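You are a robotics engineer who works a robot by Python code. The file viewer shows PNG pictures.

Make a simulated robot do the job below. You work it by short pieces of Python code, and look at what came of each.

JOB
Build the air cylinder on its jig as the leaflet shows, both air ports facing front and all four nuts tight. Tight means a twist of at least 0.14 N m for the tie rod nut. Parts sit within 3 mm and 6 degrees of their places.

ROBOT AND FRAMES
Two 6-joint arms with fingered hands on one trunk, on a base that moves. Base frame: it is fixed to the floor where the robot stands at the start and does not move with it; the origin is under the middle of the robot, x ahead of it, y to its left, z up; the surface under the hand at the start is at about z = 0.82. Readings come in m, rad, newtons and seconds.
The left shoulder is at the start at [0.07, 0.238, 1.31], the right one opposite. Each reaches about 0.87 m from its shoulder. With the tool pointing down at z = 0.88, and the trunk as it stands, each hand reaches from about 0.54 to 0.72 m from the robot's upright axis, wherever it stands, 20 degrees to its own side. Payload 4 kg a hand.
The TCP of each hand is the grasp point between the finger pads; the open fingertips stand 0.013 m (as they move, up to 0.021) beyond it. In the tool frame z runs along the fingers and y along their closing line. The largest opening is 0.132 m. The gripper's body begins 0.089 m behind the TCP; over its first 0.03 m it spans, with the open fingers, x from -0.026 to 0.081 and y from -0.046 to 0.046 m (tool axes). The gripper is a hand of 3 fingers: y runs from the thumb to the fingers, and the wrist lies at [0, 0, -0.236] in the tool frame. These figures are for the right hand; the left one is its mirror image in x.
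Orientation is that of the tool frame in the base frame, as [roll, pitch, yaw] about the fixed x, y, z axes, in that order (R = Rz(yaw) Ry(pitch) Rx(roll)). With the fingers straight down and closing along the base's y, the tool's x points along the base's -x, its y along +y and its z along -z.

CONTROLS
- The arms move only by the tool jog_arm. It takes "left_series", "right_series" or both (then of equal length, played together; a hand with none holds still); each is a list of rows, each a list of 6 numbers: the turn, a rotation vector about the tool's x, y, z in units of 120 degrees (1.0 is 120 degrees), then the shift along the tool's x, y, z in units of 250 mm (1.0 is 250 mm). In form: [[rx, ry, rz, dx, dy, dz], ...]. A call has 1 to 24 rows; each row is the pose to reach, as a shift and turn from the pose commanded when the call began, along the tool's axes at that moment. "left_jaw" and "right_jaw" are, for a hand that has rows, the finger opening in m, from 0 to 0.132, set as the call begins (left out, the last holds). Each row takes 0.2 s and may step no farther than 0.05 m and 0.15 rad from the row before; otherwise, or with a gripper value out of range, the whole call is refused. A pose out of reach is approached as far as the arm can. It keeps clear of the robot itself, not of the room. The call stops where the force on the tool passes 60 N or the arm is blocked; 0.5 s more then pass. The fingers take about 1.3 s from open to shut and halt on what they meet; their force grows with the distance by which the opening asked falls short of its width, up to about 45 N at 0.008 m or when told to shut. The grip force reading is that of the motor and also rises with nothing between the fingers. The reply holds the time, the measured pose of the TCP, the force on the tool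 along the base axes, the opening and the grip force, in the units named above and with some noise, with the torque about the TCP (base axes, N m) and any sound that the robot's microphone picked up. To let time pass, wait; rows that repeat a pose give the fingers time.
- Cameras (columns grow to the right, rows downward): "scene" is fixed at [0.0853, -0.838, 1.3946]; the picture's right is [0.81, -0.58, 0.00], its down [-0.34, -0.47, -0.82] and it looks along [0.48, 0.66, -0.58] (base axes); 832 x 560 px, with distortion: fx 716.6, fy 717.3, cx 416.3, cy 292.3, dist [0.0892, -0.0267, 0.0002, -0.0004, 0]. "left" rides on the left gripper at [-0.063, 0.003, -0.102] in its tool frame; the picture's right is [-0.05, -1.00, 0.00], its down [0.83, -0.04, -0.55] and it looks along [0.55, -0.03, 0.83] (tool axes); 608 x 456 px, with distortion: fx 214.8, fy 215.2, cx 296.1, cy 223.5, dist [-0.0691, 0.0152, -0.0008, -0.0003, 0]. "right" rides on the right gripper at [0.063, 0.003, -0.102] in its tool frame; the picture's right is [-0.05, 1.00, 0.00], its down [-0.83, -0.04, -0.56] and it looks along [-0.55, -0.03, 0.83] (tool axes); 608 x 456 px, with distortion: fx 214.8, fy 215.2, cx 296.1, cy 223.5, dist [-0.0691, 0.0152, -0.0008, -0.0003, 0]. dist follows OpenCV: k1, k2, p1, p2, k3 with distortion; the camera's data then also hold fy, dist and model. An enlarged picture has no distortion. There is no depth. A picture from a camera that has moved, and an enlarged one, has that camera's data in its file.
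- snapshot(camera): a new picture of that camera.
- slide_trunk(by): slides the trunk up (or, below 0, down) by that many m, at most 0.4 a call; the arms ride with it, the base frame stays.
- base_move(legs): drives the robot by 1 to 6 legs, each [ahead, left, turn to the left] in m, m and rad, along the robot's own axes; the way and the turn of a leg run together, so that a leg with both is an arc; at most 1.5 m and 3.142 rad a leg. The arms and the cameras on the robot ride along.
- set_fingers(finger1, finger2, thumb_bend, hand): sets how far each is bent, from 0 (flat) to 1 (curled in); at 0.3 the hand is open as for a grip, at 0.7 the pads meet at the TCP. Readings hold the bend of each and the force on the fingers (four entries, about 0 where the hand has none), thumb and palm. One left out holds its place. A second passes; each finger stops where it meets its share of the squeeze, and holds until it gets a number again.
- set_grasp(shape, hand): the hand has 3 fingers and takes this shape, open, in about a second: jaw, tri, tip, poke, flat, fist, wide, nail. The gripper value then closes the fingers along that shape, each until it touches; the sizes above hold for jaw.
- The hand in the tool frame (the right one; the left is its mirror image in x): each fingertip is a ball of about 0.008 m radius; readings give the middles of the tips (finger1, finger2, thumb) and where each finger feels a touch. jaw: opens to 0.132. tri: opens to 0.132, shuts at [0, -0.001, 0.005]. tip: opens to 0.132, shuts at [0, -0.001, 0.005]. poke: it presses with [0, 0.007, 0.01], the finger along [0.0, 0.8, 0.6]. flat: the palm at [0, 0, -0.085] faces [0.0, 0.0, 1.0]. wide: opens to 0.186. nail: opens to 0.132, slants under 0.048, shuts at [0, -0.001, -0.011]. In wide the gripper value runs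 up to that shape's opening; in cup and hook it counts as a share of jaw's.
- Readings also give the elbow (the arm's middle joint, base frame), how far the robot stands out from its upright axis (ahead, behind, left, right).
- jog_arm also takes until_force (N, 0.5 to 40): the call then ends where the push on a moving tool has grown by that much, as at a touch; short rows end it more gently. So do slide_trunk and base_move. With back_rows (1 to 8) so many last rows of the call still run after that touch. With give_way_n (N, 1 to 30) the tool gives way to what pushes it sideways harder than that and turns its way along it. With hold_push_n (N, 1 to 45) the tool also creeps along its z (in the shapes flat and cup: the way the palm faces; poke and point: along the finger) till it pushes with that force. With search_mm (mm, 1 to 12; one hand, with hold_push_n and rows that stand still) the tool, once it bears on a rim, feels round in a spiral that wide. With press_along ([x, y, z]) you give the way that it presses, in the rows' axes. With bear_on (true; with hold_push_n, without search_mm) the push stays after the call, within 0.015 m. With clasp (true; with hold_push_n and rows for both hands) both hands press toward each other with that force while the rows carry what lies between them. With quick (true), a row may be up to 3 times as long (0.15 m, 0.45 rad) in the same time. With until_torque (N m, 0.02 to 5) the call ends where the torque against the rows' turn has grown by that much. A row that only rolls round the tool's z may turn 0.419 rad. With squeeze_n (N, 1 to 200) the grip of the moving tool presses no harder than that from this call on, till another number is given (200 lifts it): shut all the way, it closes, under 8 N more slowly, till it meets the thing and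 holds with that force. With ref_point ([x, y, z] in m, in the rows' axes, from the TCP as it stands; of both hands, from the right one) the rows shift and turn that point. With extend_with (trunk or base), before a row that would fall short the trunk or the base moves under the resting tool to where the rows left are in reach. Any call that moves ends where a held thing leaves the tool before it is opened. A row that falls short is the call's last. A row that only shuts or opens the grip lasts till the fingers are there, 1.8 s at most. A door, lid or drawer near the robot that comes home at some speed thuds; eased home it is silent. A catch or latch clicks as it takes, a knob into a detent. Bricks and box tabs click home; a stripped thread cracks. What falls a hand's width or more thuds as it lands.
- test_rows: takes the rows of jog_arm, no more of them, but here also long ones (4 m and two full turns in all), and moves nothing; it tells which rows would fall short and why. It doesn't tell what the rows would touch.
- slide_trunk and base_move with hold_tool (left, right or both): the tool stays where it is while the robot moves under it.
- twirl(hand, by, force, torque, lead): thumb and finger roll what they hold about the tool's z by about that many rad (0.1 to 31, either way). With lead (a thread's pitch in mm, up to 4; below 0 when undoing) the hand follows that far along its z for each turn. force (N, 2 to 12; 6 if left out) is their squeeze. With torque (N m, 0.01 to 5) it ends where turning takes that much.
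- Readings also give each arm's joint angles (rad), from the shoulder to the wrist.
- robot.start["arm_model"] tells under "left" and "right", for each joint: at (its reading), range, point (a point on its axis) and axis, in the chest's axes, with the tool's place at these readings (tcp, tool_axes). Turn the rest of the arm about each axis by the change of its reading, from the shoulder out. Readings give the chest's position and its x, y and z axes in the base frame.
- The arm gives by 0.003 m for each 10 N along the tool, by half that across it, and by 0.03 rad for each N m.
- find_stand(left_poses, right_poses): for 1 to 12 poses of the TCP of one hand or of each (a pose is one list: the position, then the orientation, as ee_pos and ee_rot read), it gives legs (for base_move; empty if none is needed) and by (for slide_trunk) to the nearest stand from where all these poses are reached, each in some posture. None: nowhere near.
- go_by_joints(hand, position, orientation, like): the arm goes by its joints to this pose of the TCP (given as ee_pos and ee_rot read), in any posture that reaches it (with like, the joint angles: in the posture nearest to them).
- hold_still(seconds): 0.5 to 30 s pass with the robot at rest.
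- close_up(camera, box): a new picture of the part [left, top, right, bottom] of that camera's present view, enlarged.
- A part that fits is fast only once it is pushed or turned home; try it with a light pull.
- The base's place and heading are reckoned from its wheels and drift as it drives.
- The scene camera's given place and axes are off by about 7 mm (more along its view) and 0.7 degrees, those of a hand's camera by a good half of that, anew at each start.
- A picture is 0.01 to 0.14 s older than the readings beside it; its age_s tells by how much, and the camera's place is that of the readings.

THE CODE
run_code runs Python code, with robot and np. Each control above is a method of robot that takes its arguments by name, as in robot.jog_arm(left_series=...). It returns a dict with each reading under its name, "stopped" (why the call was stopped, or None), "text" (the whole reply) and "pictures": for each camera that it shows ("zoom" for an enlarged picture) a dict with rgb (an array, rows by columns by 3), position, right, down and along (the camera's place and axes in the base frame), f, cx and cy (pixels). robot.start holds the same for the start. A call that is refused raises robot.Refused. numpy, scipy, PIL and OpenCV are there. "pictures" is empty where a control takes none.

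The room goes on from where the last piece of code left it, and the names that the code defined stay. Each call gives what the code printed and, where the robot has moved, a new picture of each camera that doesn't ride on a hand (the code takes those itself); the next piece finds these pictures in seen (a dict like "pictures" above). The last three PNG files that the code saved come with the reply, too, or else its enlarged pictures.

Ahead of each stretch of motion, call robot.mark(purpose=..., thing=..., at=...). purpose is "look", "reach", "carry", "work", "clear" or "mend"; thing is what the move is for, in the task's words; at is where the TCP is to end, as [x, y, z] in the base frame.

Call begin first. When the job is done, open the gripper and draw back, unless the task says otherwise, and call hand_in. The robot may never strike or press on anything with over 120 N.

Request:
begin()

```text
The code runs in /workdir/runs/start0.
clock: 0.0
left_ee_pos: [0.6565, 0.238, 0.9377]
left_ee_rot: [-3.141, -0.001, -3.139]
left_force: [0.6, 0.5, 0.1]
left_ft_torque: [0.01, -0.02, 0.02]
left_opening: 0.1319
left_grasp_force: 0.0
left_shape: jaw
left_bend: [0.3, 0.3, 0.3]
left_finger forces: [0.0, 0.1, 0.0, 0.0, 0.1, 0.1]
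left_fingertips: [[-0.0124, 0.0735, 0.0052], [0.0119, 0.0737, 0.0053], [0.0, -0.0748, 0.0039]]
left_joint angles: [0.899, 0.0, 0.0, 0.899, 0.002, -1.796, 1.571]
left_elbow: [0.3382, 0.2397, 1.1342]
right_ee_pos: [0.3562, -0.4229, 1.2134]
right_ee_rot: [3.141, -0.002, -3.14]
right_force: [0.4, -0.5, -0.4]
right_ft_torque: [-0.01, 0.02, 0.02]
right_opening: 0.1321
right_grasp_force: 0.0
right_shape: jaw
right_bend: [0.3, 0.3, 0.3]
right_finger forces: [0.0, 0.1, 0.1, 0.0, 0.0, 0.0]
right_fingertips: [[0.012, 0.0736, 0.006], [-0.0131, 0.0739, 0.005], [-0.0008, -0.0746, 0.0043]]
right_joint angles: [0.469, 1.564, 0.0, 2.112, -1.323, 1.972, 2.164]
right_elbow: [0.0996, -0.559, 1.3197]
trunk travel left (down, up): [-0.755, 0.185]
robot x, y, heading: [0.0028, -0.0017, 0.002]
stands out: [0.744, 0.235, 0.32, 0.626]
chest position: [0.004, -0.0014, 1.3092]
chest axes: [[1.0, 0.0, -0.0026], [0.0, 1.0, 0.001], [0.0026, -0.001, 1.0]]
at 0 s; pictures: scene
```

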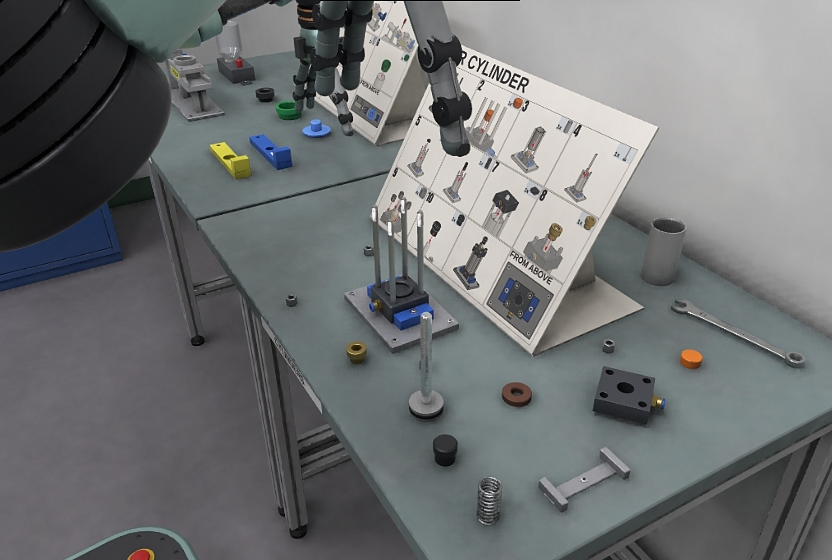

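```python
from PIL import Image
import json
print(robot.start.keys())
print(robot.start["arm_model"])
def save(p,name):
    Image.fromarray(p['rgb']).save(name)
r=robot.close_up(camera="scene",box=[370,30,670,360]); print(r['text']); z=r['pictures']['zoom']; print(z['rgb'].shape); save(z,'leaf.png')
r=robot.snapshot(camera="left"); save(r['pictures']['left'],'l.png'); print({k:v for k,v in r['pictures']['left'].items() if k!='rgb'})
r=robot.snapshot(camera="right"); save(r['pictures']['right'],'r.png')
```

```text
dict_keys(['stopped', 'text', 'clock', 'left_ee_pos', 'left_ee_rot', 'left_force', 'left_ft_torque', 'left_opening', 'left_grasp_force', 'left_shape', 'left_bend', 'left_finger forces', 'left_fingertips', 'left_joint angles', 'left_elbow', 'right_ee_pos', 'right_ee_rot', 'right_force', 'right_ft_torque', 'right_opening', 'right_grasp_force', 'right_shape', 'right_bend', 'right_finger forces', 'right_fingertips', 'right_joint angles', 'right_elbow', 'trunk travel left (down, up)', 'robot x, y, heading', 'stands out', 'chest position', 'chest axes', 'pictures', 'arm_model'])
{'left': {'at': [0.8985, 0.00052, 0.0, 0.89832, 0.00087, -1.79525, 1.57167], 'range': [[-1.15192, 2.96706], [-0.40143, 2.56563], [0.0, 0.0], [0.03491, 2.51327], [-2.86234, 2.86234], [-2.00713, 2.00713], [-3.00197, 3.00197]], 'point': [[0.0665, 0.1692, 0.0004], [0.0665, 0.239, 0.0004], [0.1419, 0.239, -0.0593], [0.3364, 0.239, -0.1751], [0.4415, 0.239, -0.1814], [0.6505, 0.2392, -0.1328], [0.6507, 0.2391, -0.1878]], 'axis': [[0.0, -1.0, 0.001], [0.6207, 0.0008, 0.784], [0.0, 0.0, 0.0], [0.0004, -1.0, 0.0007], [-0.974, -0.0006, -0.2267], [0.0002, -1.0, 0.0015], [-0.0042, 0.0015, 1.0]], 'slides': [False, False, False, False, False, False, False], 'tcp': [0.6514, 0.2388, -0.3691], 'tool_axes': [[-1.0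, -0.001, -0.0042], [-0.001, 1.0, -0.0015], [0.0042, -0.0015, -1.0]]}, 'right': {'at': [0.46914, 1.56329, 0.0, 2.1122, -1.32261, 1.97187, 2.16456], 'range': [[-1.15192, 2.96706], [-0.40143, 2.56563], [0.0, 0.0], [0.03491, 2.51327], [-2.86234, 2.86234], [-2.00713, 2.00713], [-3.00197, 3.00197]], 'point': [[0.0665, -0.1665, 0.0008], [0.0665, -0.2363, 0.0009], [0.0669, -0.3325, 0.0003], [0.0943, -0.5569, 0.0126], [0.185, -0.5304, 0.0591], [0.3483, -0.4198, 0.1433], [0.3485, -0.4199, 0.0883]], 'axis': [[0.0, -1.0, 0.001], [-0.8907, -0.0005, -0.4545], [0.0, 0.0, 0.0], [-0.4545, -0.0066, 0.8907], [0.7616, 0.5158, 0.3924], [-0.5595, 0.8288, -0.0036], [0.0038, -0.0017, -1.0]], 'slides': [False, False, False, False, False, False, False], 'tcp': [0.3492, -0.4202, -0.093], 'tool_axes': [[-1.0, -0.0001, -0.0038], [-0.0001, 1.0, -0.0017], [0.0038, -0.0017, -1.0]]}}
1.72 times; it has an f, cx and cy of its own
(563, 832, 3)
{'position': array([0.7175, 0.2405, 1.038 ]), 'right': array([ 5.240e-02, -9.986e-01, -9.000e-04]), 'down': array([-0.8298, -0.044 ,  0.5564]), 'along': array([-0.5556, -0.0284, -0.8309]), 'f': 214.8, 'cx': 296.1, 'cy': 223.5, 'fy': 215.2, 'dist': array([-0.0691,  0.0152, -0.0008, -0.0003,  0.    ]), 'model': 'radial', 'age_s': 0.02}
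at 0 s; pictures: leaf.png, l.png, r.png
```

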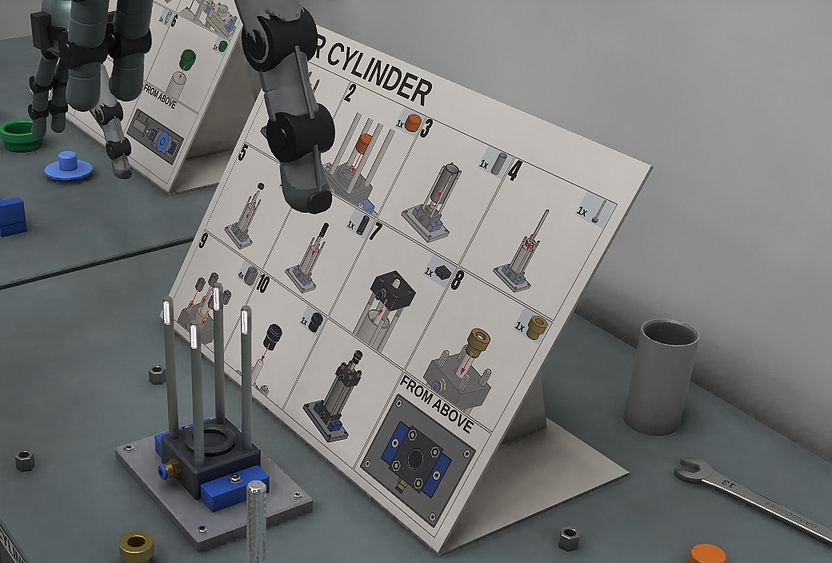

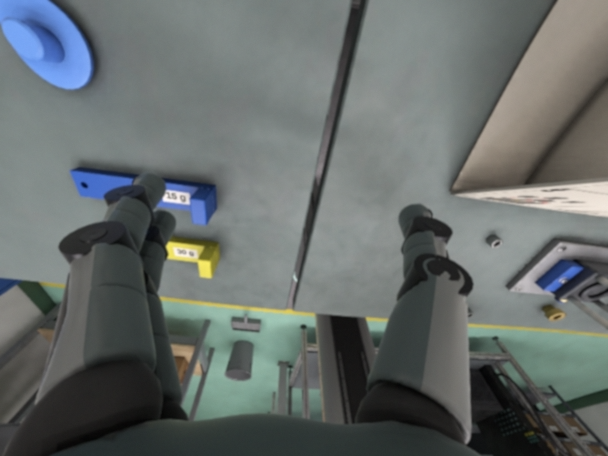

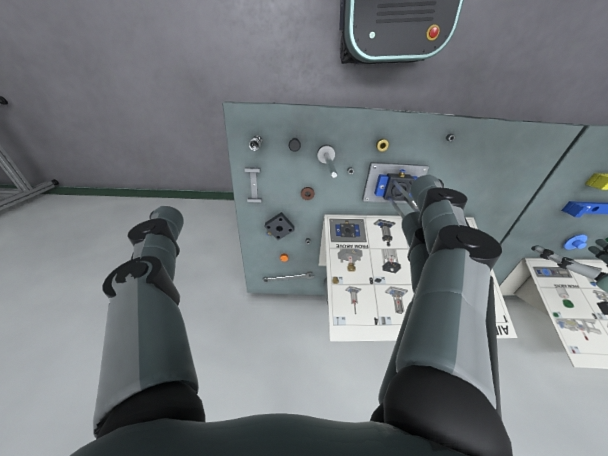

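```python
def zoom(cam,box,name=None):
    r=robot.close_up(camera=cam,box=box); z=r['pictures']['zoom']
    if name: save(z,name)
    return z
z=zoom('scene',[440,70,590,190],'a.png'); print(z['rgb'].shape)
z=zoom('scene',[380,115,530,235],'b.png')
z=zoom('scene',[480,170,630,290],'c.png')
```

```text
(563, 832, 3)
at 0 s; pictures: a.png, b.png, c.png
```

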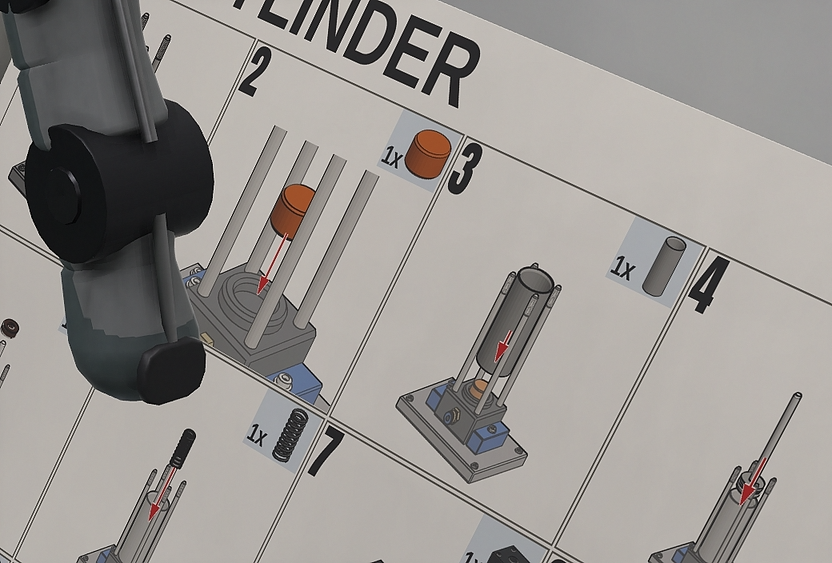

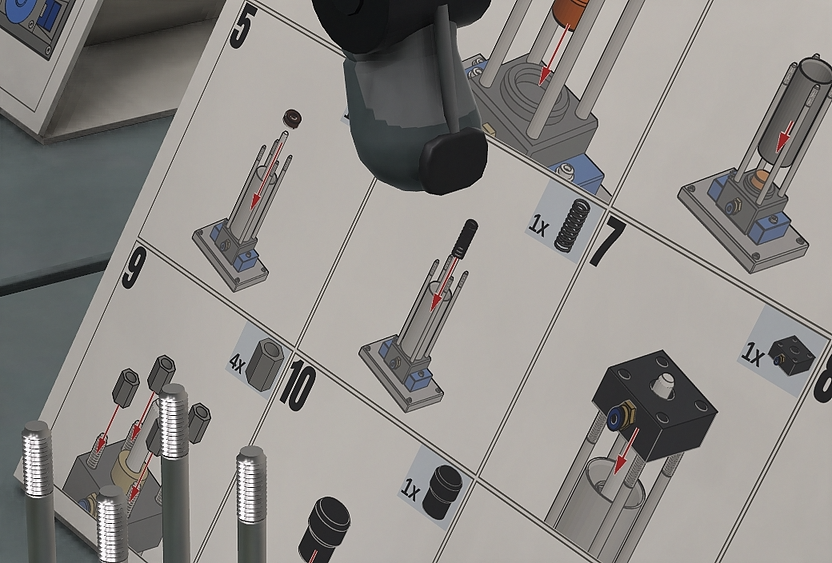

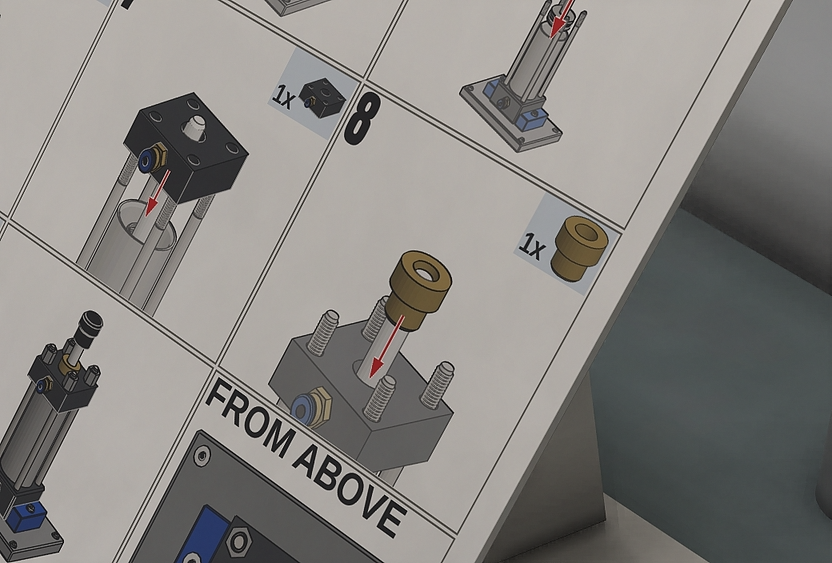

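```python
z=zoom('scene',[370,185,510,300],'a.png'); print(z['rgb'].shape)
z=zoom('scene',[440,230,590,350],'b.png')
z=zoom('scene',[530,110,660,220],'c.png')
```

```text
(563, 832, 3)
at 0 s; pictures: a.png, b.png, c.png
```

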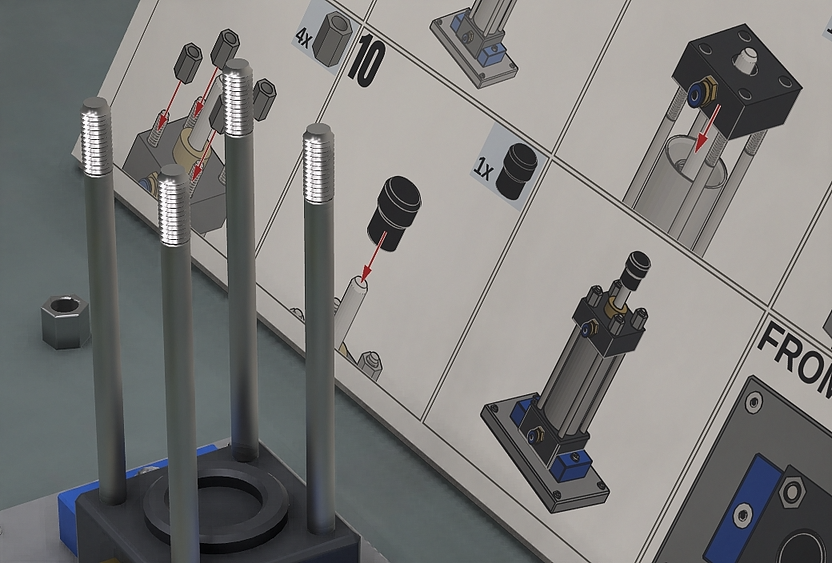

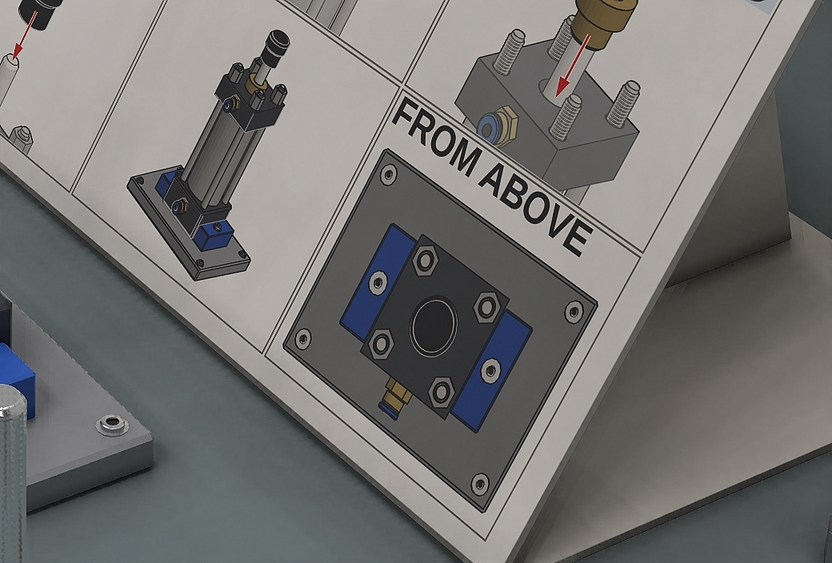

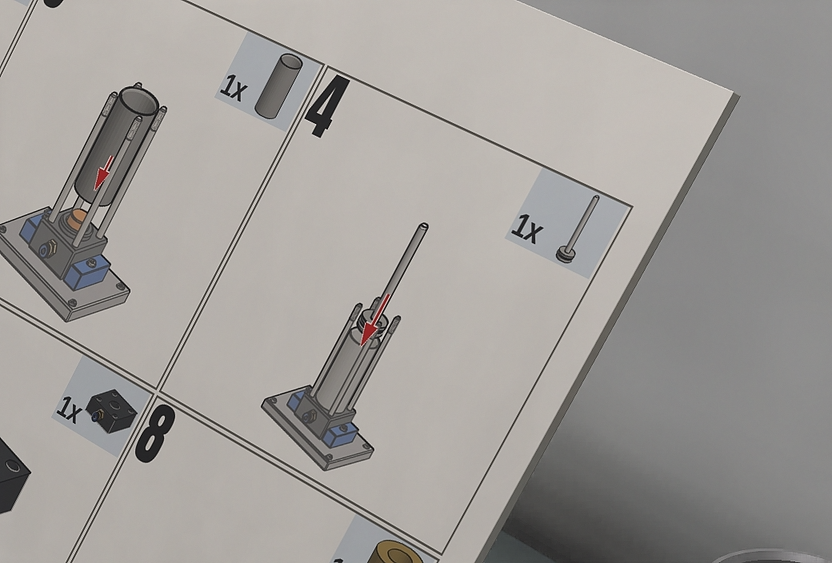

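```python
z=zoom('scene',[330,270,480,380],'a.png'); print(z['rgb'].shape)
z=zoom('scene',[390,370,550,535],'b.png')
z=zoom('scene',[560,320,720,440],'c.png')
```

```text
(563, 832, 3)
at 0 s; pictures: a.png, b.png, c.png
```

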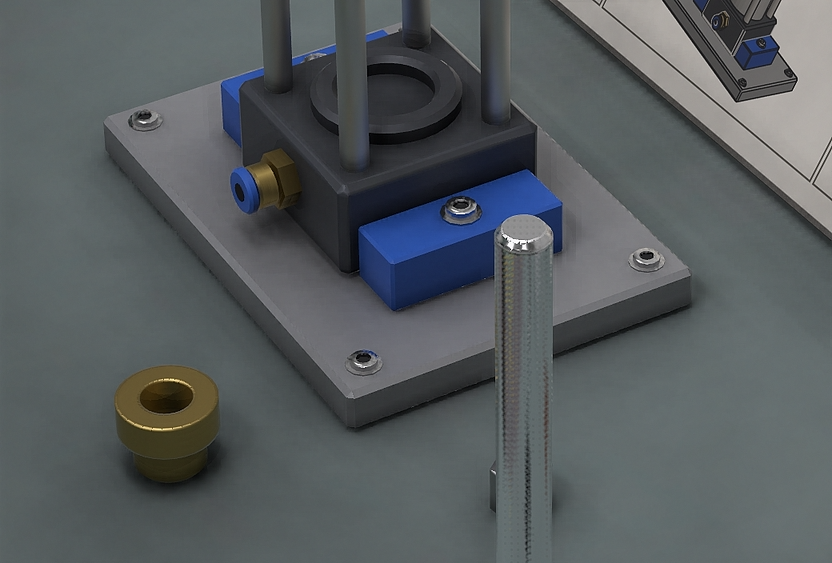

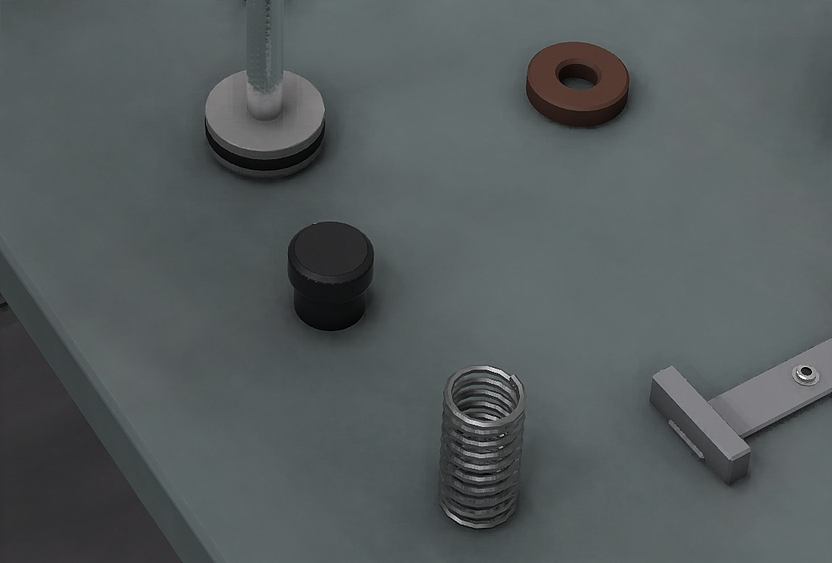

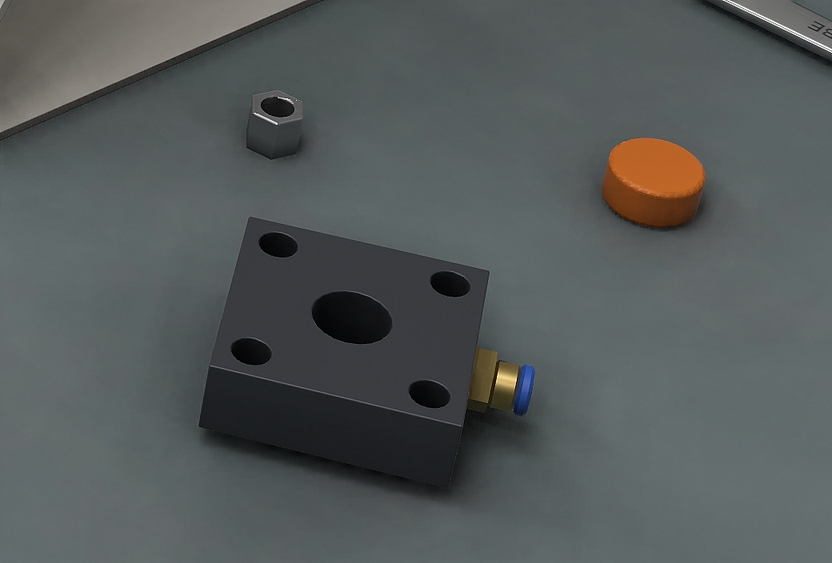

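```python
z=zoom('right',[230,110,370,215],'a.png'); print(z['rgb'].shape, {k:v for k,v in z.items() if k!='rgb'})
z=zoom('right',[230,195,370,300],'b.png')
z=zoom('right',[340,115,480,220],'c.png')
```

```text
(454, 608, 3) {'position': array([ 0.2938, -0.4195,  1.3153]), 'right': array([5.190e-02, 9.987e-01, 9.000e-04]), 'down': array([ 0.8316, -0.0437,  0.5537]), 'along': array([ 0.553 , -0.028 , -0.8327]), 'f': 906.2, 'cx': 286.5, 'cy': 490.1, 'age_s': 0.043}
at 0 s; pictures: a.png, b.png, c.png
```

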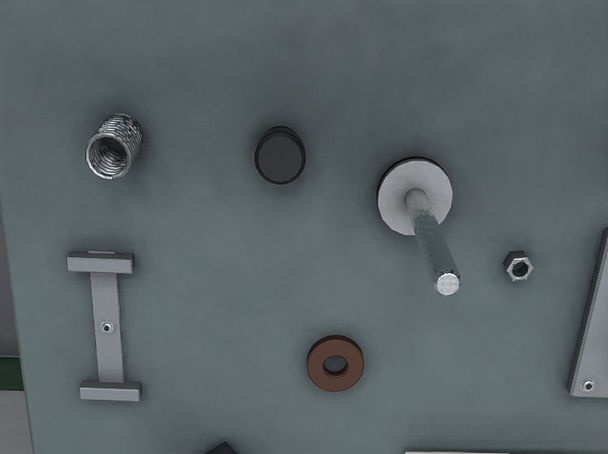

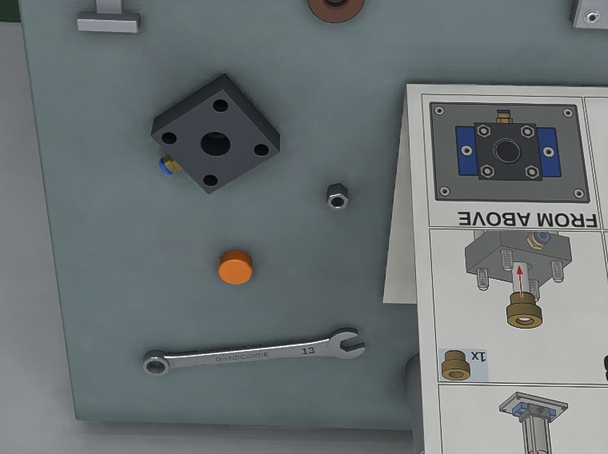

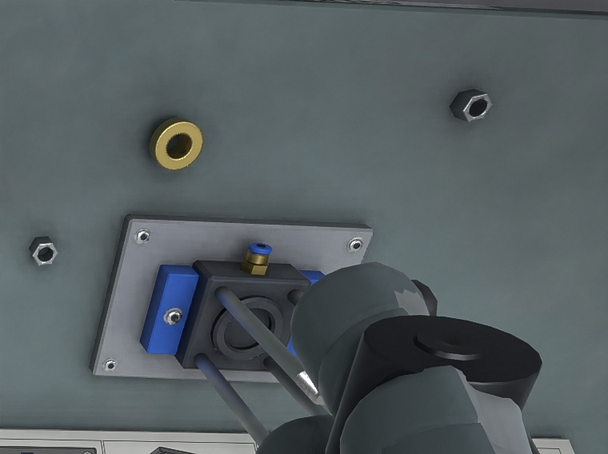

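```python
import cv2
from scipy.spatial.transform import Rotation as Rot
np.set_printoptions(precision=4,suppress=True,linewidth=160)
def ray(p,uv):
    u,v=uv
    if 'dist' in p and p['dist'] is not None and np.any(np.array(p['dist'])!=0):
        K=np.array([[p['f'],0,p['cx']],[0,p.get('fy',p['f']),p['cy']],[0,0,1]])
        x,y=cv2.undistortPointsIter(np.array([[[u,v]]],float),K,np.array(p['dist'],float),None,None,(3,100,1e-10))[0,0]
    else:
        x=(u-p['cx'])/p['f']; y=(v-p['cy'])/p.get('fy',p['f'])
    d=x*np.array(p['right'])+y*np.array(p['down'])+np.array(p['along'])
    return np.array(p['position'],float),d/np.linalg.norm(d)
def onz(p,uv,z):
    o,d=ray(p,uv); return o+d*(z-o[2])/d[2]
def tri(*obs):
    A=np.zeros((3,3));b=np.zeros(3);rs=[]
    for p,uv in obs:
        o,d=ray(p,uv);M=np.eye(3)-np.outer(d,d);A+=M;b+=M@o;rs.append((o,M))
    X=np.linalg.solve(A,b)
    return X,[float(np.linalg.norm(M@(X-o))) for o,M in rs]
def proj(p,X):
    X=np.atleast_2d(X)-np.array(p['position'])
    c=np.stack([X@np.array(p['right']),X@np.array(p['down']),X@np.array(p['along'])],1)
    x=c[:,0]/c[:,2];y=c[:,1]/c[:,2]
    if 'dist' in p and p['dist'] is not None:
        k1,k2,p1,p2,k3=p['dist'];r2=x*x+y*y;f=1+k1*r2+k2*r2**2+k3*r2**3
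        x,y=x*f+2*p1*x*y+p2*(r2+2*x*x),y*f+p1*(r2+2*y*y)+2*p2*x*y
    return np.stack([p['cx']+p['f']*x,p['cy']+p.get('fy',p['f'])*y],1)
S0=robot.snapshot(camera='scene')['pictures']['scene']
R0=robot.snapshot(camera='right')['pictures']['right']
L0=robot.snapshot(camera='left')['pictures']['left']
print({k:v for k,v in S0.items() if k!='rgb'})
sa=zoom('scene',[330,270,480,380]); sb=zoom('scene',[390,370,550,535]); sc=zoom('scene',[560,320,720,440]); sd=zoom('scene',[370,185,510,300])
ra=zoom('right',[230,110,370,215]); rb=zoom('right',[230,195,370,300]); rc=zoom('right',[340,115,480,220])
pts={
'ring':[(sb,(578,72)),(ra,(335,365))],
'knob':[(sb,(331,247)),(ra,(280,158))],
'spring':[(sb,(485,395)),(ra,(108,157))],
'rodtop':[(sa,(524,230)),(ra,(448,284))],
'bush':[(sa,(167,395)),(rc,(179,145))],
'bumper':[(sc,(656,166)),(rb,(235,269))],
'head':[(sc,(352,317)),(rb,(215,144))],
'nutC':[(sc,(277,106)),(rb,(337,200))],
'screw_fr':[(sa,(364,358)),(rc,(143,237))],
'screw_br':[(sa,(646,256)),(rc,(110,366))],
'screw_fl':[(sa,(145,117)),(rc,(356,245))],
'screw_blue':[(sa,(461,205)),(rc,(173,317))],
'nutA':[(S0,(291.5,297)),(rc,(478,107))],
'cradle':[(sb,(806,372)),(ra,(107,327))],
}
for k,o in pts.items(): print(k,*tri(*o))
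```

```text
{'position': array([ 0.0853, -0.838 ,  1.3946]), 'right': array([ 0.8112, -0.5847,  0.    ]), 'down': array([-0.3375, -0.4683, -0.8165]), 'along': array([ 0.4774,  0.6624, -0.5773]), 'f': 716.6, 'cx': 416.3, 'cy': 292.3, 'fy': 717.3, 'dist': array([ 0.0892, -0.0267,  0.0002, -0.0004,  0.    ]), 'model': 'radial', 'age_s': 0.086}
ring [ 0.5399 -0.4033  0.8147] [0.0031982922887698675, 0.0031982922887700844]
knob [ 0.4125 -0.4299  0.8332] [0.0035790802505431883, 0.003579080250543178]
spring [ 0.4017 -0.5134  0.8548] [0.0026906569586253285, 0.0026906569586253983]
rodtop [ 0.4412 -0.3581  0.9424] [0.0022776213702478993, 0.0022776213702480194]
bush [ 0.4249 -0.2311  0.8217] [0.004695757173938603, 0.004695757173938526]
bumper [ 0.7561 -0.4815  0.8156] [0.00278607951588871, 0.0027860795158889534]
head [ 0.6319 -0.4834  0.8313] [0.00204776623185834, 0.00204776623185825]
nutC [ 0.6956 -0.4053  0.8148] [0.0023932963602875945, 0.0023932963602876617]
screw_fr [ 0.4787 -0.2391  0.8127] [0.0037093806660731823, 0.003709380666073264]
screw_br [ 0.5643 -0.246   0.8106] [0.002653524603136438, 0.0026535246031365953]
screw_fl [ 0.4942 -0.1066  0.8043] [0.004710801688476464, 0.004710801688476661]
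screw_blue [ 0.524  -0.2185  0.8281] [0.0032669463783211654, 0.0032669463783211393]
nutA [ 0.4184 -0.0641  0.8053] [0.0064982372677055795, 0.006498237267705494]
cradle [ 0.5084 -0.5382  0.8135] [0.003064368323736641, 0.0030643683237369683]
at 0 s; pictures: 024_zoom.png, 025_zoom.png, 026_zoom.png
```

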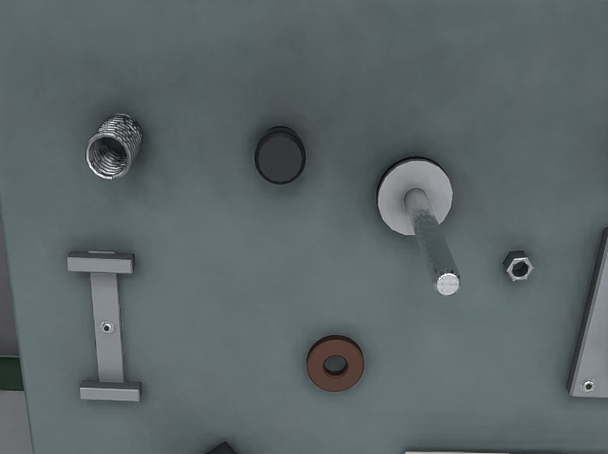

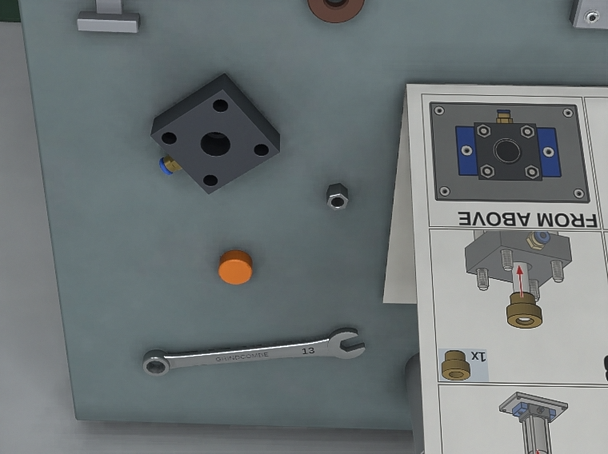

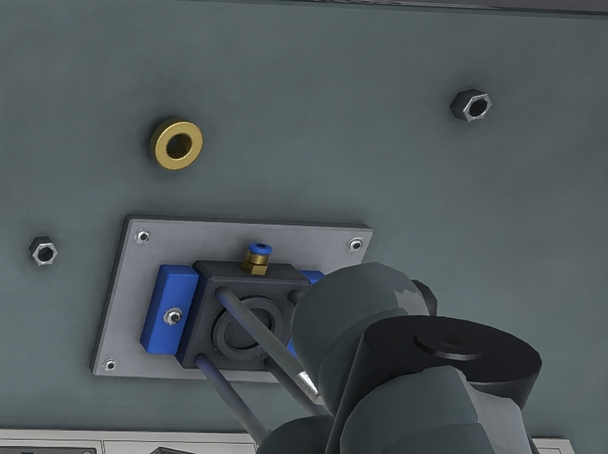

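```python
la=zoom('left',[470,215,608,335],'a.png'); print({k:v for k,v in la.items() if k!='rgb'})
se=zoom('scene',[630,205,810,375],'b.png')
sf=zoom('scene',[190,100,360,200],'c.png')
```

```text
{'position': array([0.7175, 0.2405, 1.038 ]), 'right': array([ 0.0524, -0.9986, -0.0009]), 'down': array([-0.8298, -0.044 ,  0.5564]), 'along': array([-0.5556, -0.0284, -0.8309]), 'f': 751.6, 'cx': -580.5, 'cy': 30.9, 'age_s': 0.02}
at 0 s; pictures: a.png, b.png, c.png
```

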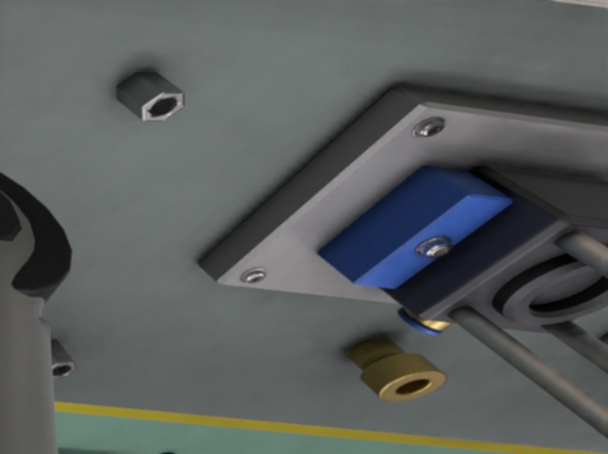

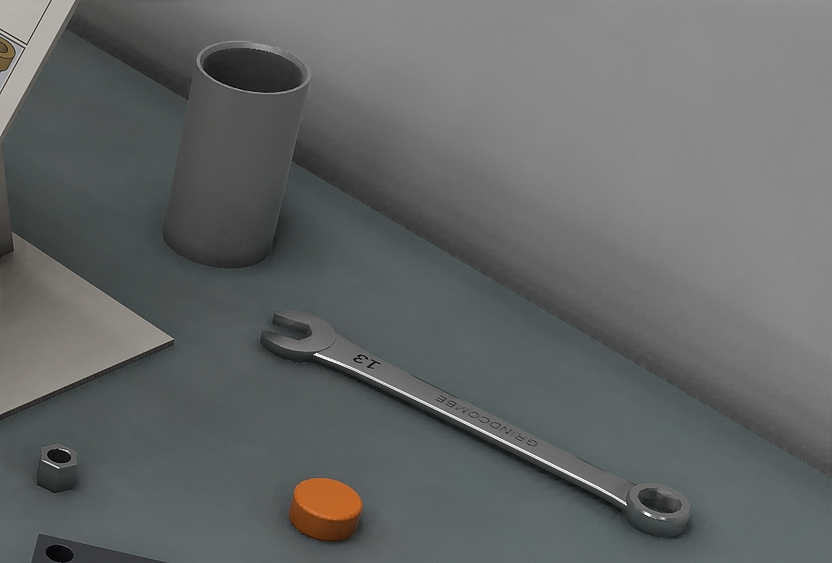

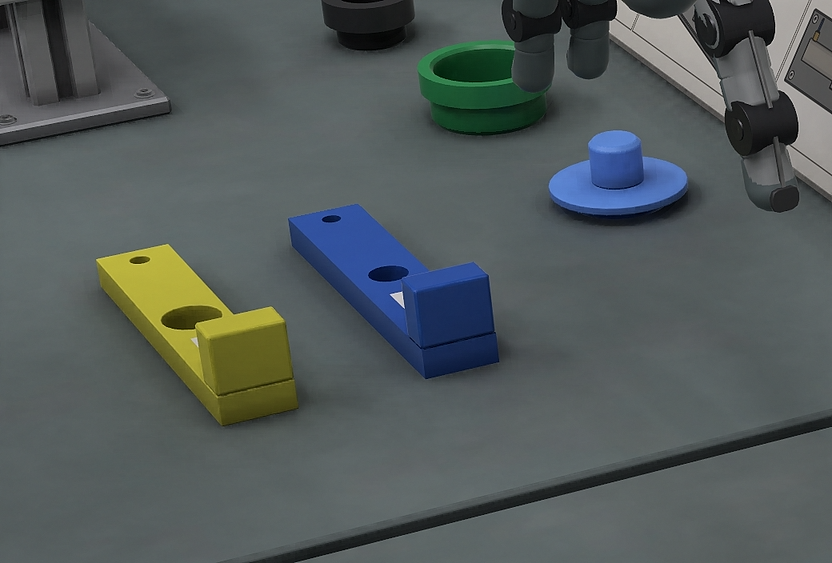

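```python
from scipy.optimize import least_squares
OBS=[]  # (cam, pic-meta, uv, name)
def meta(p): return {k:v for k,v in p.items() if k!='rgb'}
def add(cam,p,name,uv,sig=None): OBS.append((cam,meta(p),tuple(uv),name,sig))
def camR(p):
    R=np.stack([p['right'],p['down'],p['along']],1).astype(float)
    U,_,Vt=np.linalg.svd(R); return U@Vt
def camdir(p,uv):
    q=dict(p); q.update(position=[0,0,0],right=[1,0,0],down=[0,1,0],along=[0,0,1]); return ray(q,uv)[1]
CAL={'scene':np.zeros(6),'right':np.zeros(6),'left':np.zeros(6)}
def fix(cam,p,cal=None):
    c=(cal or CAL)[cam]; R=camR(p); q=dict(p)
    R2=R@Rot.from_rotvec(c[:3]).as_matrix()
    q['position']=np.array(p['position'])+R@c[3:]; q['right'],q['down'],q['along']=R2.T
    return q
for k,o in pts.items():
    add('scene',o[0][0],k,o[0][1]); add('right',o[1][0],k,o[1][1])
add('left',la,'screw_fl',(254,274)); add('left',la,'nutB',(163,105)); add('scene',sd,'nutB',(67,303)); add('left',la,'nutA',(64,369)); add('left',la,'bush',(413,385))
add('scene',se,'ringsp',(659,497)); add('right',rb,'ringsp',(156,365))
lb=zoom('left',[0,0,130,100],'a.png'); lc=zoom('left',[55,150,235,285],'b.png'); rd=zoom('right',[500,160,608,260],'c.png')
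sg=zoom('scene',[250,270,390,370])
```

```text
at 0 s; pictures: a.png, b.png, c.png
```

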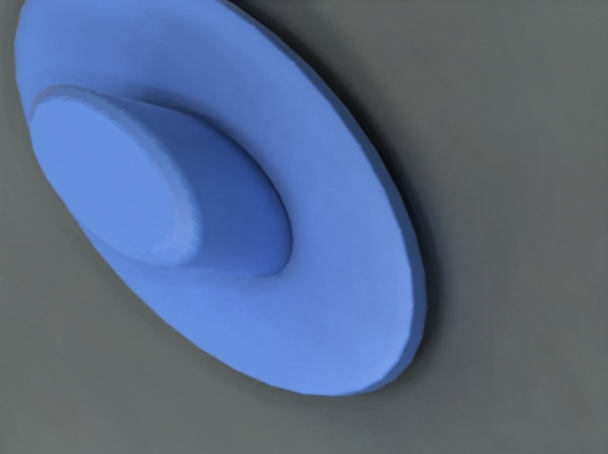

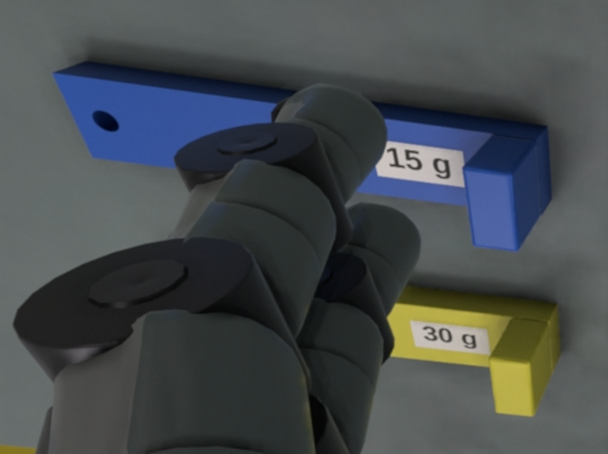

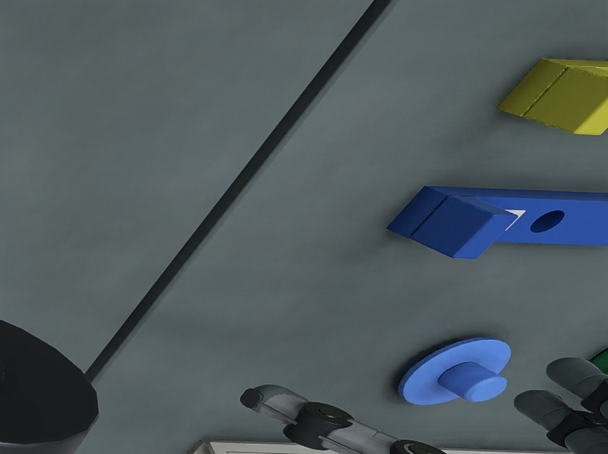

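```python
add('left',lb,'disc',(104,173)); add('scene',sf,'disc',(616,139)); add('right',rd,'disc',(486,390))
add('left',lc,'bluehole',(105,121)); add('scene',sf,'bluehole',(331,219))
add('right',rd,'bluebig',(547,222)); add('scene',sf,'bluebig',(388,273))
add('right',rd,'bluec1',(426,186)); add('scene',sf,'bluec1',(427,378))
add('right',rd,'bluec2',(387,229)); add('scene',sf,'bluec2',(499,362))
add('left',lc,'bluec2',(548,127))
SAMEZ=[['screw_fr','screw_br','screw_fl'],['nutA','nutB','nutC']]
def bundle(verbose=True):
    names=sorted({o[3] for o in OBS if sum(1 for q in OBS if q[3]==o[3])>1})
    obs=[o for o in OBS if o[3] in names]
    X0=np.array([tri(*[(fix(o[0],o[1]),o[2]) for o in obs if o[3]==n])[0] for n in names])
    cams=['scene','right','left']
    D=np.array([camdir(o[1],o[2]) for o in obs]); Rs=np.array([camR(o[1]) for o in obs]); Ps=np.array([o[1]['position'] for o in obs])
    ci=np.array([cams.index(o[0]) for o in obs]); pi=np.array([names.index(o[3]) for o in obs])
    sg=np.array([o[4] or (0.0004 if o[0]=='scene' else 0.0007) for o in obs])
    pri=np.array([[.012]*3+[.007,.007,.012],[.007]*3+[.004]*3,[.007]*3+[.004]*3])/1.3
    def res(x,raw=False):
        c=x[:18].reshape(3,6); X=x[18:].reshape(-1,3)
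        dR=Rot.from_rotvec(c[:,:3]).as_matrix()
        d=np.einsum('nij,njk,nk->ni',Rs,dR[ci],D); o=Ps+np.einsum('nij,nj->ni',Rs,c[ci,3:])
        v=X[pi]-o; e=v-d*np.sum(v*d,1,keepdims=True)
        if raw: return e
        ex=[(X[names.index(a),2]-X[names.index(g[0]),2])/0.0004 for g in SAMEZ for a in g[1:] if a in names and g[0] in names]
        return np.r_[(e/sg[:,None]).ravel(),(c/pri).ravel(),ex]
    s=least_squares(res,np.r_[np.concatenate([CAL[c] for c in cams]),X0.ravel()],x_scale=0.01,loss='soft_l1',f_scale=2)
    for i,c in enumerate(cams): CAL[c]=s.x[6*i:6*i+6]
    P=dict(zip(names,s.x[18:].reshape(-1,3))); e=np.linalg.norm(res(s.x,True),axis=1)
    if verbose:
        print(CAL)
        for n in names: print(n,P[n],[(o[0][0],round(x*1000,1)) for o,x in zip(obs,e) if o[3]==n])
    return P
P=bundle()
AM=robot.start['arm_model']
def FK(q,hand='right',chest=None,allp=False):
    m=AM[hand]; R=np.eye(3); t=np.zeros(3); ps=[]
    for i in range(7):
        ps.append(R@np.array(m['point'][i])+t)
        if i==2: continue
        a=np.array(m['axis'][i]); a=a/np.linalg.norm(a); p=np.array(m['point'][i])
        Ri=Rot.from_rotvec(a*(q[i]-m['at'][i])).as_matrix()
        t=t+R@(p-Ri@p); R=R@Ri
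    T=np.array(m['tool_axes']).T; U,_,Vt=np.linalg.svd(T); T=U@Vt
    c=np.array([0.004,-0.0014,1.3092]) if chest is None else np.array(chest)
    if allp: return R@np.array(m['tcp'])+t+c,R@T,np.array(ps)+c
    return R@np.array(m['tcp'])+t+c,R@T
print(FK(robot.start['right_joint angles']))
```

```text
{'scene': array([ 0.0117, -0.0109,  0.0097,  0.0019,  0.002 , -0.0033]), 'right': array([-0.0051, -0.0058, -0.0011,  0.002 , -0.0015, -0.0004]), 'left': array([ 0.002 ,  0.0061, -0.0013,  0.0012, -0.0005, -0.0013])}
bluebig [0.6122 0.3997 0.8312] [('r', np.float64(0.4)), ('s', np.float64(0.1))]
bluec1 [0.5904 0.3258 0.8194] [('r', np.float64(0.4)), ('s', np.float64(0.1))]
bluec2 [0.6191 0.3214 0.8199] [('r', np.float64(0.8)), ('s', np.float64(0.3)), ('l', np.float64(0.2))]
bluehole [0.618  0.4646 0.8311] [('l', np.float64(0.1)), ('s', np.float64(0.0))]
bumper [ 0.741  -0.4807  0.8315] [('s', np.float64(0.1)), ('r', np.float64(0.4))]
bush [ 0.4169 -0.2382  0.8424] [('s', np.float64(0.2)), ('r', np.float64(0.4)), ('l', np.float64(0.2))]
cradle [ 0.5015 -0.5354  0.8253] [('s', np.float64(0.0)), ('r', np.float64(0.0))]
disc [0.7381 0.4389 0.8445] [('l', np.float64(0.2)), ('s', np.float64(0.1)), ('r', np.float64(0.5))]
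head [ 0.6207 -0.4821  0.8453] [('s', np.float64(0.2)), ('r', np.float64(0.7))]
knob [ 0.4073 -0.4291  0.8461] [('s', np.float64(0.1)), ('r', np.float64(0.3))]
nutA [ 0.4081 -0.0826  0.8335] [('s', np.float64(0.2)), ('r', np.float64(0.5)), ('l', np.float64(0.4))]
nutB [ 0.5648 -0.0334  0.8334] [('l', np.float64(0.2)), ('s', np.float64(0.1))]
nutC [ 0.6799 -0.407   0.8335] [('s', np.float64(0.1)), ('r', np.float64(0.3))]
ring [ 0.5303 -0.404   0.8312] [('s', np.float64(0.1)), ('r', np.float64(0.4))]
ringsp [ 0.8397 -0.5508  0.8299] [('s', np.float64(0.1)), ('r', np.float64(0.4))]
rodtop [ 0.4345 -0.3598  0.9555] [('s', np.float64(0.1)), ('r', np.float64(0.2))]
screw_blue [ 0.5102 -0.2288  0.8526] [('s', np.float64(0.1)), ('r', np.float64(0.2))]
screw_br [ 0.5493 -0.2547  0.8348] [('s', np.float64(0.2)), ('r', np.float64(0.7))]
screw_fl [ 0.4795 -0.1251  0.8347] [('s', np.float64(0.1)), ('r', np.float64(0.1)), ('l', np.float64(0.3))]
screw_fr [ 0.4681 -0.2466  0.8348] [('s', np.float64(0.2)), ('r', np.float64(0.4))]
spring [ 0.3973 -0.5109  0.8645] [('s', np.float64(0.1)), ('r', np.float64(0.4))]
(array([ 0.3532, -0.4219,  1.2163]), array([[-1.    , -0.    ,  0.0038],
       [-0.    ,  1.    , -0.0026],
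       [-0.0038, -0.0026, -1.    ]]))
at 0 s; pictures: none, as the robot has not moved
```

```python
F=lambda p:fix('scene',p); FR=lambda p:fix('right',p)
JC=(P['screw_fl']+P['screw_br'])/2; print(JC)
def zat(p,uv,xy):
    o,d=ray(p,uv); t=np.dot(np.array(xy[:2])-o[:2],d[:2])/np.dot(d[:2],d[:2]); X=o+t*d; return X
def width(p,uv1,uv2,X):
    o,d1=ray(p,uv1);_,d2=ray(p,uv2); return np.linalg.norm(np.array(X)-o)*np.arccos(d1@d2)
print('spigot top',zat(F(sa),(386,86),JC), tri((F(sa),(386,86)),(FR(rc),(251,329))))
print('spigot OD',width(F(sa),(310,88),(463,84),JC),'ID',width(F(sa),(337,88),(437,86),JC))
for uv in [(278,84),(355,160),(417,40),(496,115)]: print('rodbase',onz(F(sa),uv,0.856),onz(F(sa),uv,0.860))
print(tri((F(sa),(355,160)),(FR(rc),(224,295))))
print(tri((F(sa),(496,115)),(FR(rc),(203,362))))
print('rod d',width(F(sd),(161,300),(191,300),[.49,-.21,.9]))
print('bumper d',width(F(sc),(608,166),(706,173),P['bumper']))
print('ring d',width(F(sb),(527,72),(630,74),P['ring']),width(F(sb),(556,72),(600,73),P['ring']))
print('knob d',width(F(sb),(288,256),(375,256),P['knob']),width(F(sb),(294,310),(366,310),P['knob']))
print('spring d',width(F(sb),(444,395),(526,397),P['spring']),width(F(sb),(453,395),(517,397),P['spring']))
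print('prod d',width(F(sa),(496,260),(553,260),P['rodtop']))
print('piston',width(F(sb),(205,112),(326,112),P['rodtop']-[0,0,.12]),zat(F(sb),(265,111),P['rodtop']))
print('bush',width(F(sa),(115,402),(219,402),P['bush']),width(F(sa),(139,396),(195,396),P['bush']),width(F(sa),(133,460),(209,460),P['bush']))
for uv in [(250,217),(490,271),(462,426),(210,366),(278,244),(450,284),(429,393),(251,351)]: print('head',onz(F(sc),uv,P['head'][2]))
print('head hole',width(F(sc),(312,314),(392,320),P['head']),width(F(sc),(409,392),(450,395),P['head']))
b0=onz(F(se),(218,238),0.8195); print('barrel',b0,zat(F(se),(253,67),b0),width(F(se),(196,62),(311,72),b0+[0,0,.08]),width(F(se),(203,63),(303,72),b0+[0,0,.08]))
print('nut',width(F(sc),(251,108),(302,111),P['nutC']))
for nm,uv in dict(fr=(534,354),tr=(659,127),fbr=(643,308),bl=(372,211)).items(): print(nm,onz(F(S0),uv,0.82))
print('leaf top right',tri((F(S0),(659,127)),(FR(R0),(329,341))))
print('leaf bot right',tri((F(S0),(534,354)),(FR(R0),(324,215))))
z=zoom('scene',[335,190,465,320],'a.png')
```

```text
[ 0.5144 -0.1899  0.8347]
spigot top [ 0.5144 -0.19    0.8658] (array([ 0.5148, -0.1887,  0.8648]), [0.00042309401769398945, 0.0004230940176940708])
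spigot OD 0.039984534778924365 ID 0.026132322628692594
rodbase [ 0.5003 -0.1602  0.856 ] [ 0.4972 -0.1652  0.86  ]
rodbase [ 0.4971 -0.2008  0.856 ] [ 0.4941 -0.2055  0.86  ]
rodbase [ 0.5414 -0.1648  0.856 ] [ 0.538  -0.1699  0.86  ]
rodbase [ 0.5376 -0.2059  0.856 ] [ 0.5342 -0.2106  0.86  ]
(array([ 0.4945, -0.2057,  0.86  ]), [0.00044038739979647987, 0.0004403873997966592])
(array([ 0.5367, -0.2085,  0.8582]), [0.0008326306452201888, 0.0008326306452203928])
rod d 0.007641456855697457
bumper d 0.023683930765673634
ring d 0.03396587958464006 0.014512500935094081
knob d 0.026004355013726853 0.02142388569765305
spring d 0.022104657536927835 0.01725303610890611
prod d 0.011466446450745172
piston 0.03940073904126897 [ 0.4339 -0.3594  0.8337]
bush 0.02474019892057231 0.01332390101718137 0.01805909303188877
head [ 0.6285 -0.4425  0.8453]
head [ 0.6599 -0.4908  0.8453]
head [ 0.612  -0.5219  0.8453]
head [ 0.5806 -0.4738  0.8453]
head [ 0.6264 -0.4535  0.8453]
head [ 0.6484 -0.4882  0.8453]
head [ 0.6145 -0.5102  0.8453]
head [ 0.5922 -0.476   0.8453]
head hole 0.018375863817818628 0.009269926486154472
barrel [ 0.8637 -0.3344  0.8195] [ 0.8635 -0.3342  0.9039] 0.04522838381045586 0.039350712497323984
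nut 0.013025193378128824
fr [ 0.602  -0.3577  0.82  ]
tr [1.3107 0.0281 0.82  ]
fbr [ 0.7864 -0.3728  0.82  ]
bl [0.6439 0.0822 0.82  ]
leaf top right (array([ 0.7447, -0.3739,  1.086 ]), [0.0006132466701189018, 0.0006132466701190458])
leaf bot right (array([ 0.5982, -0.3613,  0.8242]), [1.3690116987365839e-05, 1.3690116987353814e-05])
at 0 s; pictures: a.png
```

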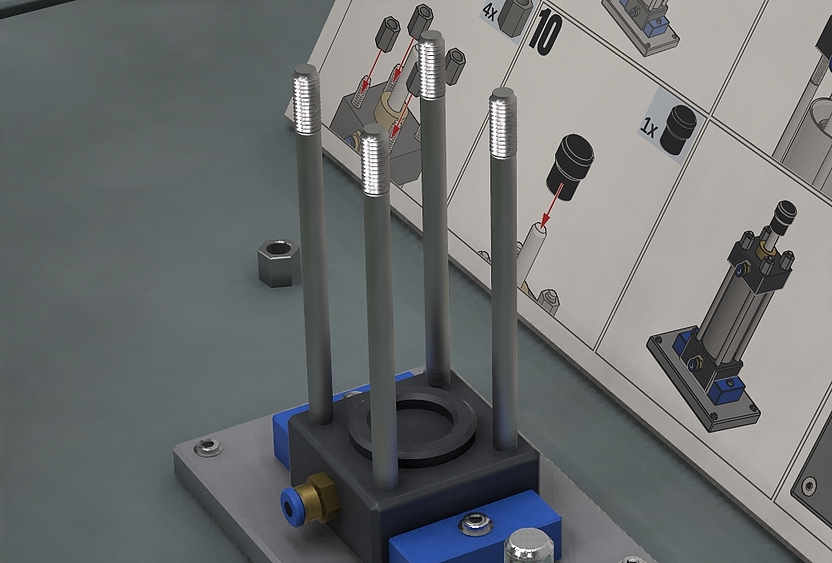

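```python
sh=z
JY=np.radians(-5.5); ex=np.array([np.cos(JY),np.sin(JY),0]); ey=np.array([-np.sin(JY),np.cos(JY),0])
JC=np.array([0.5148,-0.1889,0])
for nm,(a,b),uv in [('FL',(-1,1),(305,70)),('FR',(-1,-1),(373,130)),('BL',(1,1),(431,36)),('BR',(1,-1),(502,93))]:
    xy=JC+0.0205*(a*ex+b*ey); print(nm,xy,zat(F(sh),uv,xy))
print('thread end',zat(F(sh),(504,156),JC+0.0205*(ex-ey)))
print('recess floor', zat(F(sa),(386,100),JC))
print('leaf top left', onz(FR(R0),(517,337),1.086), onz(FR(R0),(329,341),1.086))
print('leaf bot left',onz(F(S0),(372,211),0.824), onz(fix('left',L0),(452,190),0.822))
for uv in [(197,221),(430,559),(831,405),(831,352),(660,222)]: print('table',onz(F(S0),uv,0.82))
print(onz(FR(R0),(224,102),.82),onz(FR(R0),(248,293),.82))
print('nutD',onz(FR(ra),(520,269),0.8335))
save(S0,'a.png')
z=zoom('right',[440,215,540,345],'b.png')
z=zoom('scene',[400,60,500,140],'c.png')
```

```text
FL [ 0.4964 -0.1665  0.    ] [ 0.4971 -0.167   0.9803]
FR [ 0.4924 -0.2073  0.    ] [ 0.493  -0.2077  0.9802]
BL [ 0.5372 -0.1705  0.    ] [ 0.5379 -0.171   0.9801]
BR [ 0.5332 -0.2113  0.    ] [ 0.5339 -0.2117  0.9802]
thread end [ 0.5342 -0.2119  0.96  ]
recess floor [ 0.5149 -0.189   0.8607]
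leaf top left [0.7746 0.0469 1.086 ] [ 0.7461 -0.3738  1.086 ]
leaf bot left [0.64   0.0757 0.824 ] [0.6297 0.0556 0.822 ]
table [0.3938 0.2252 0.82  ]
table [ 0.3243 -0.5146  0.82  ]
table [ 0.8048 -0.6155  0.82  ]
table [ 0.8934 -0.5657  0.82  ]
table [ 0.9941 -0.2325  0.82  ]
[ 0.3172 -0.5694  0.82  ] [ 0.9164 -0.627   0.82  ]
nutD [ 0.4759 -0.3011  0.8335]
at 0 s; pictures: a.png, b.png, c.png
```

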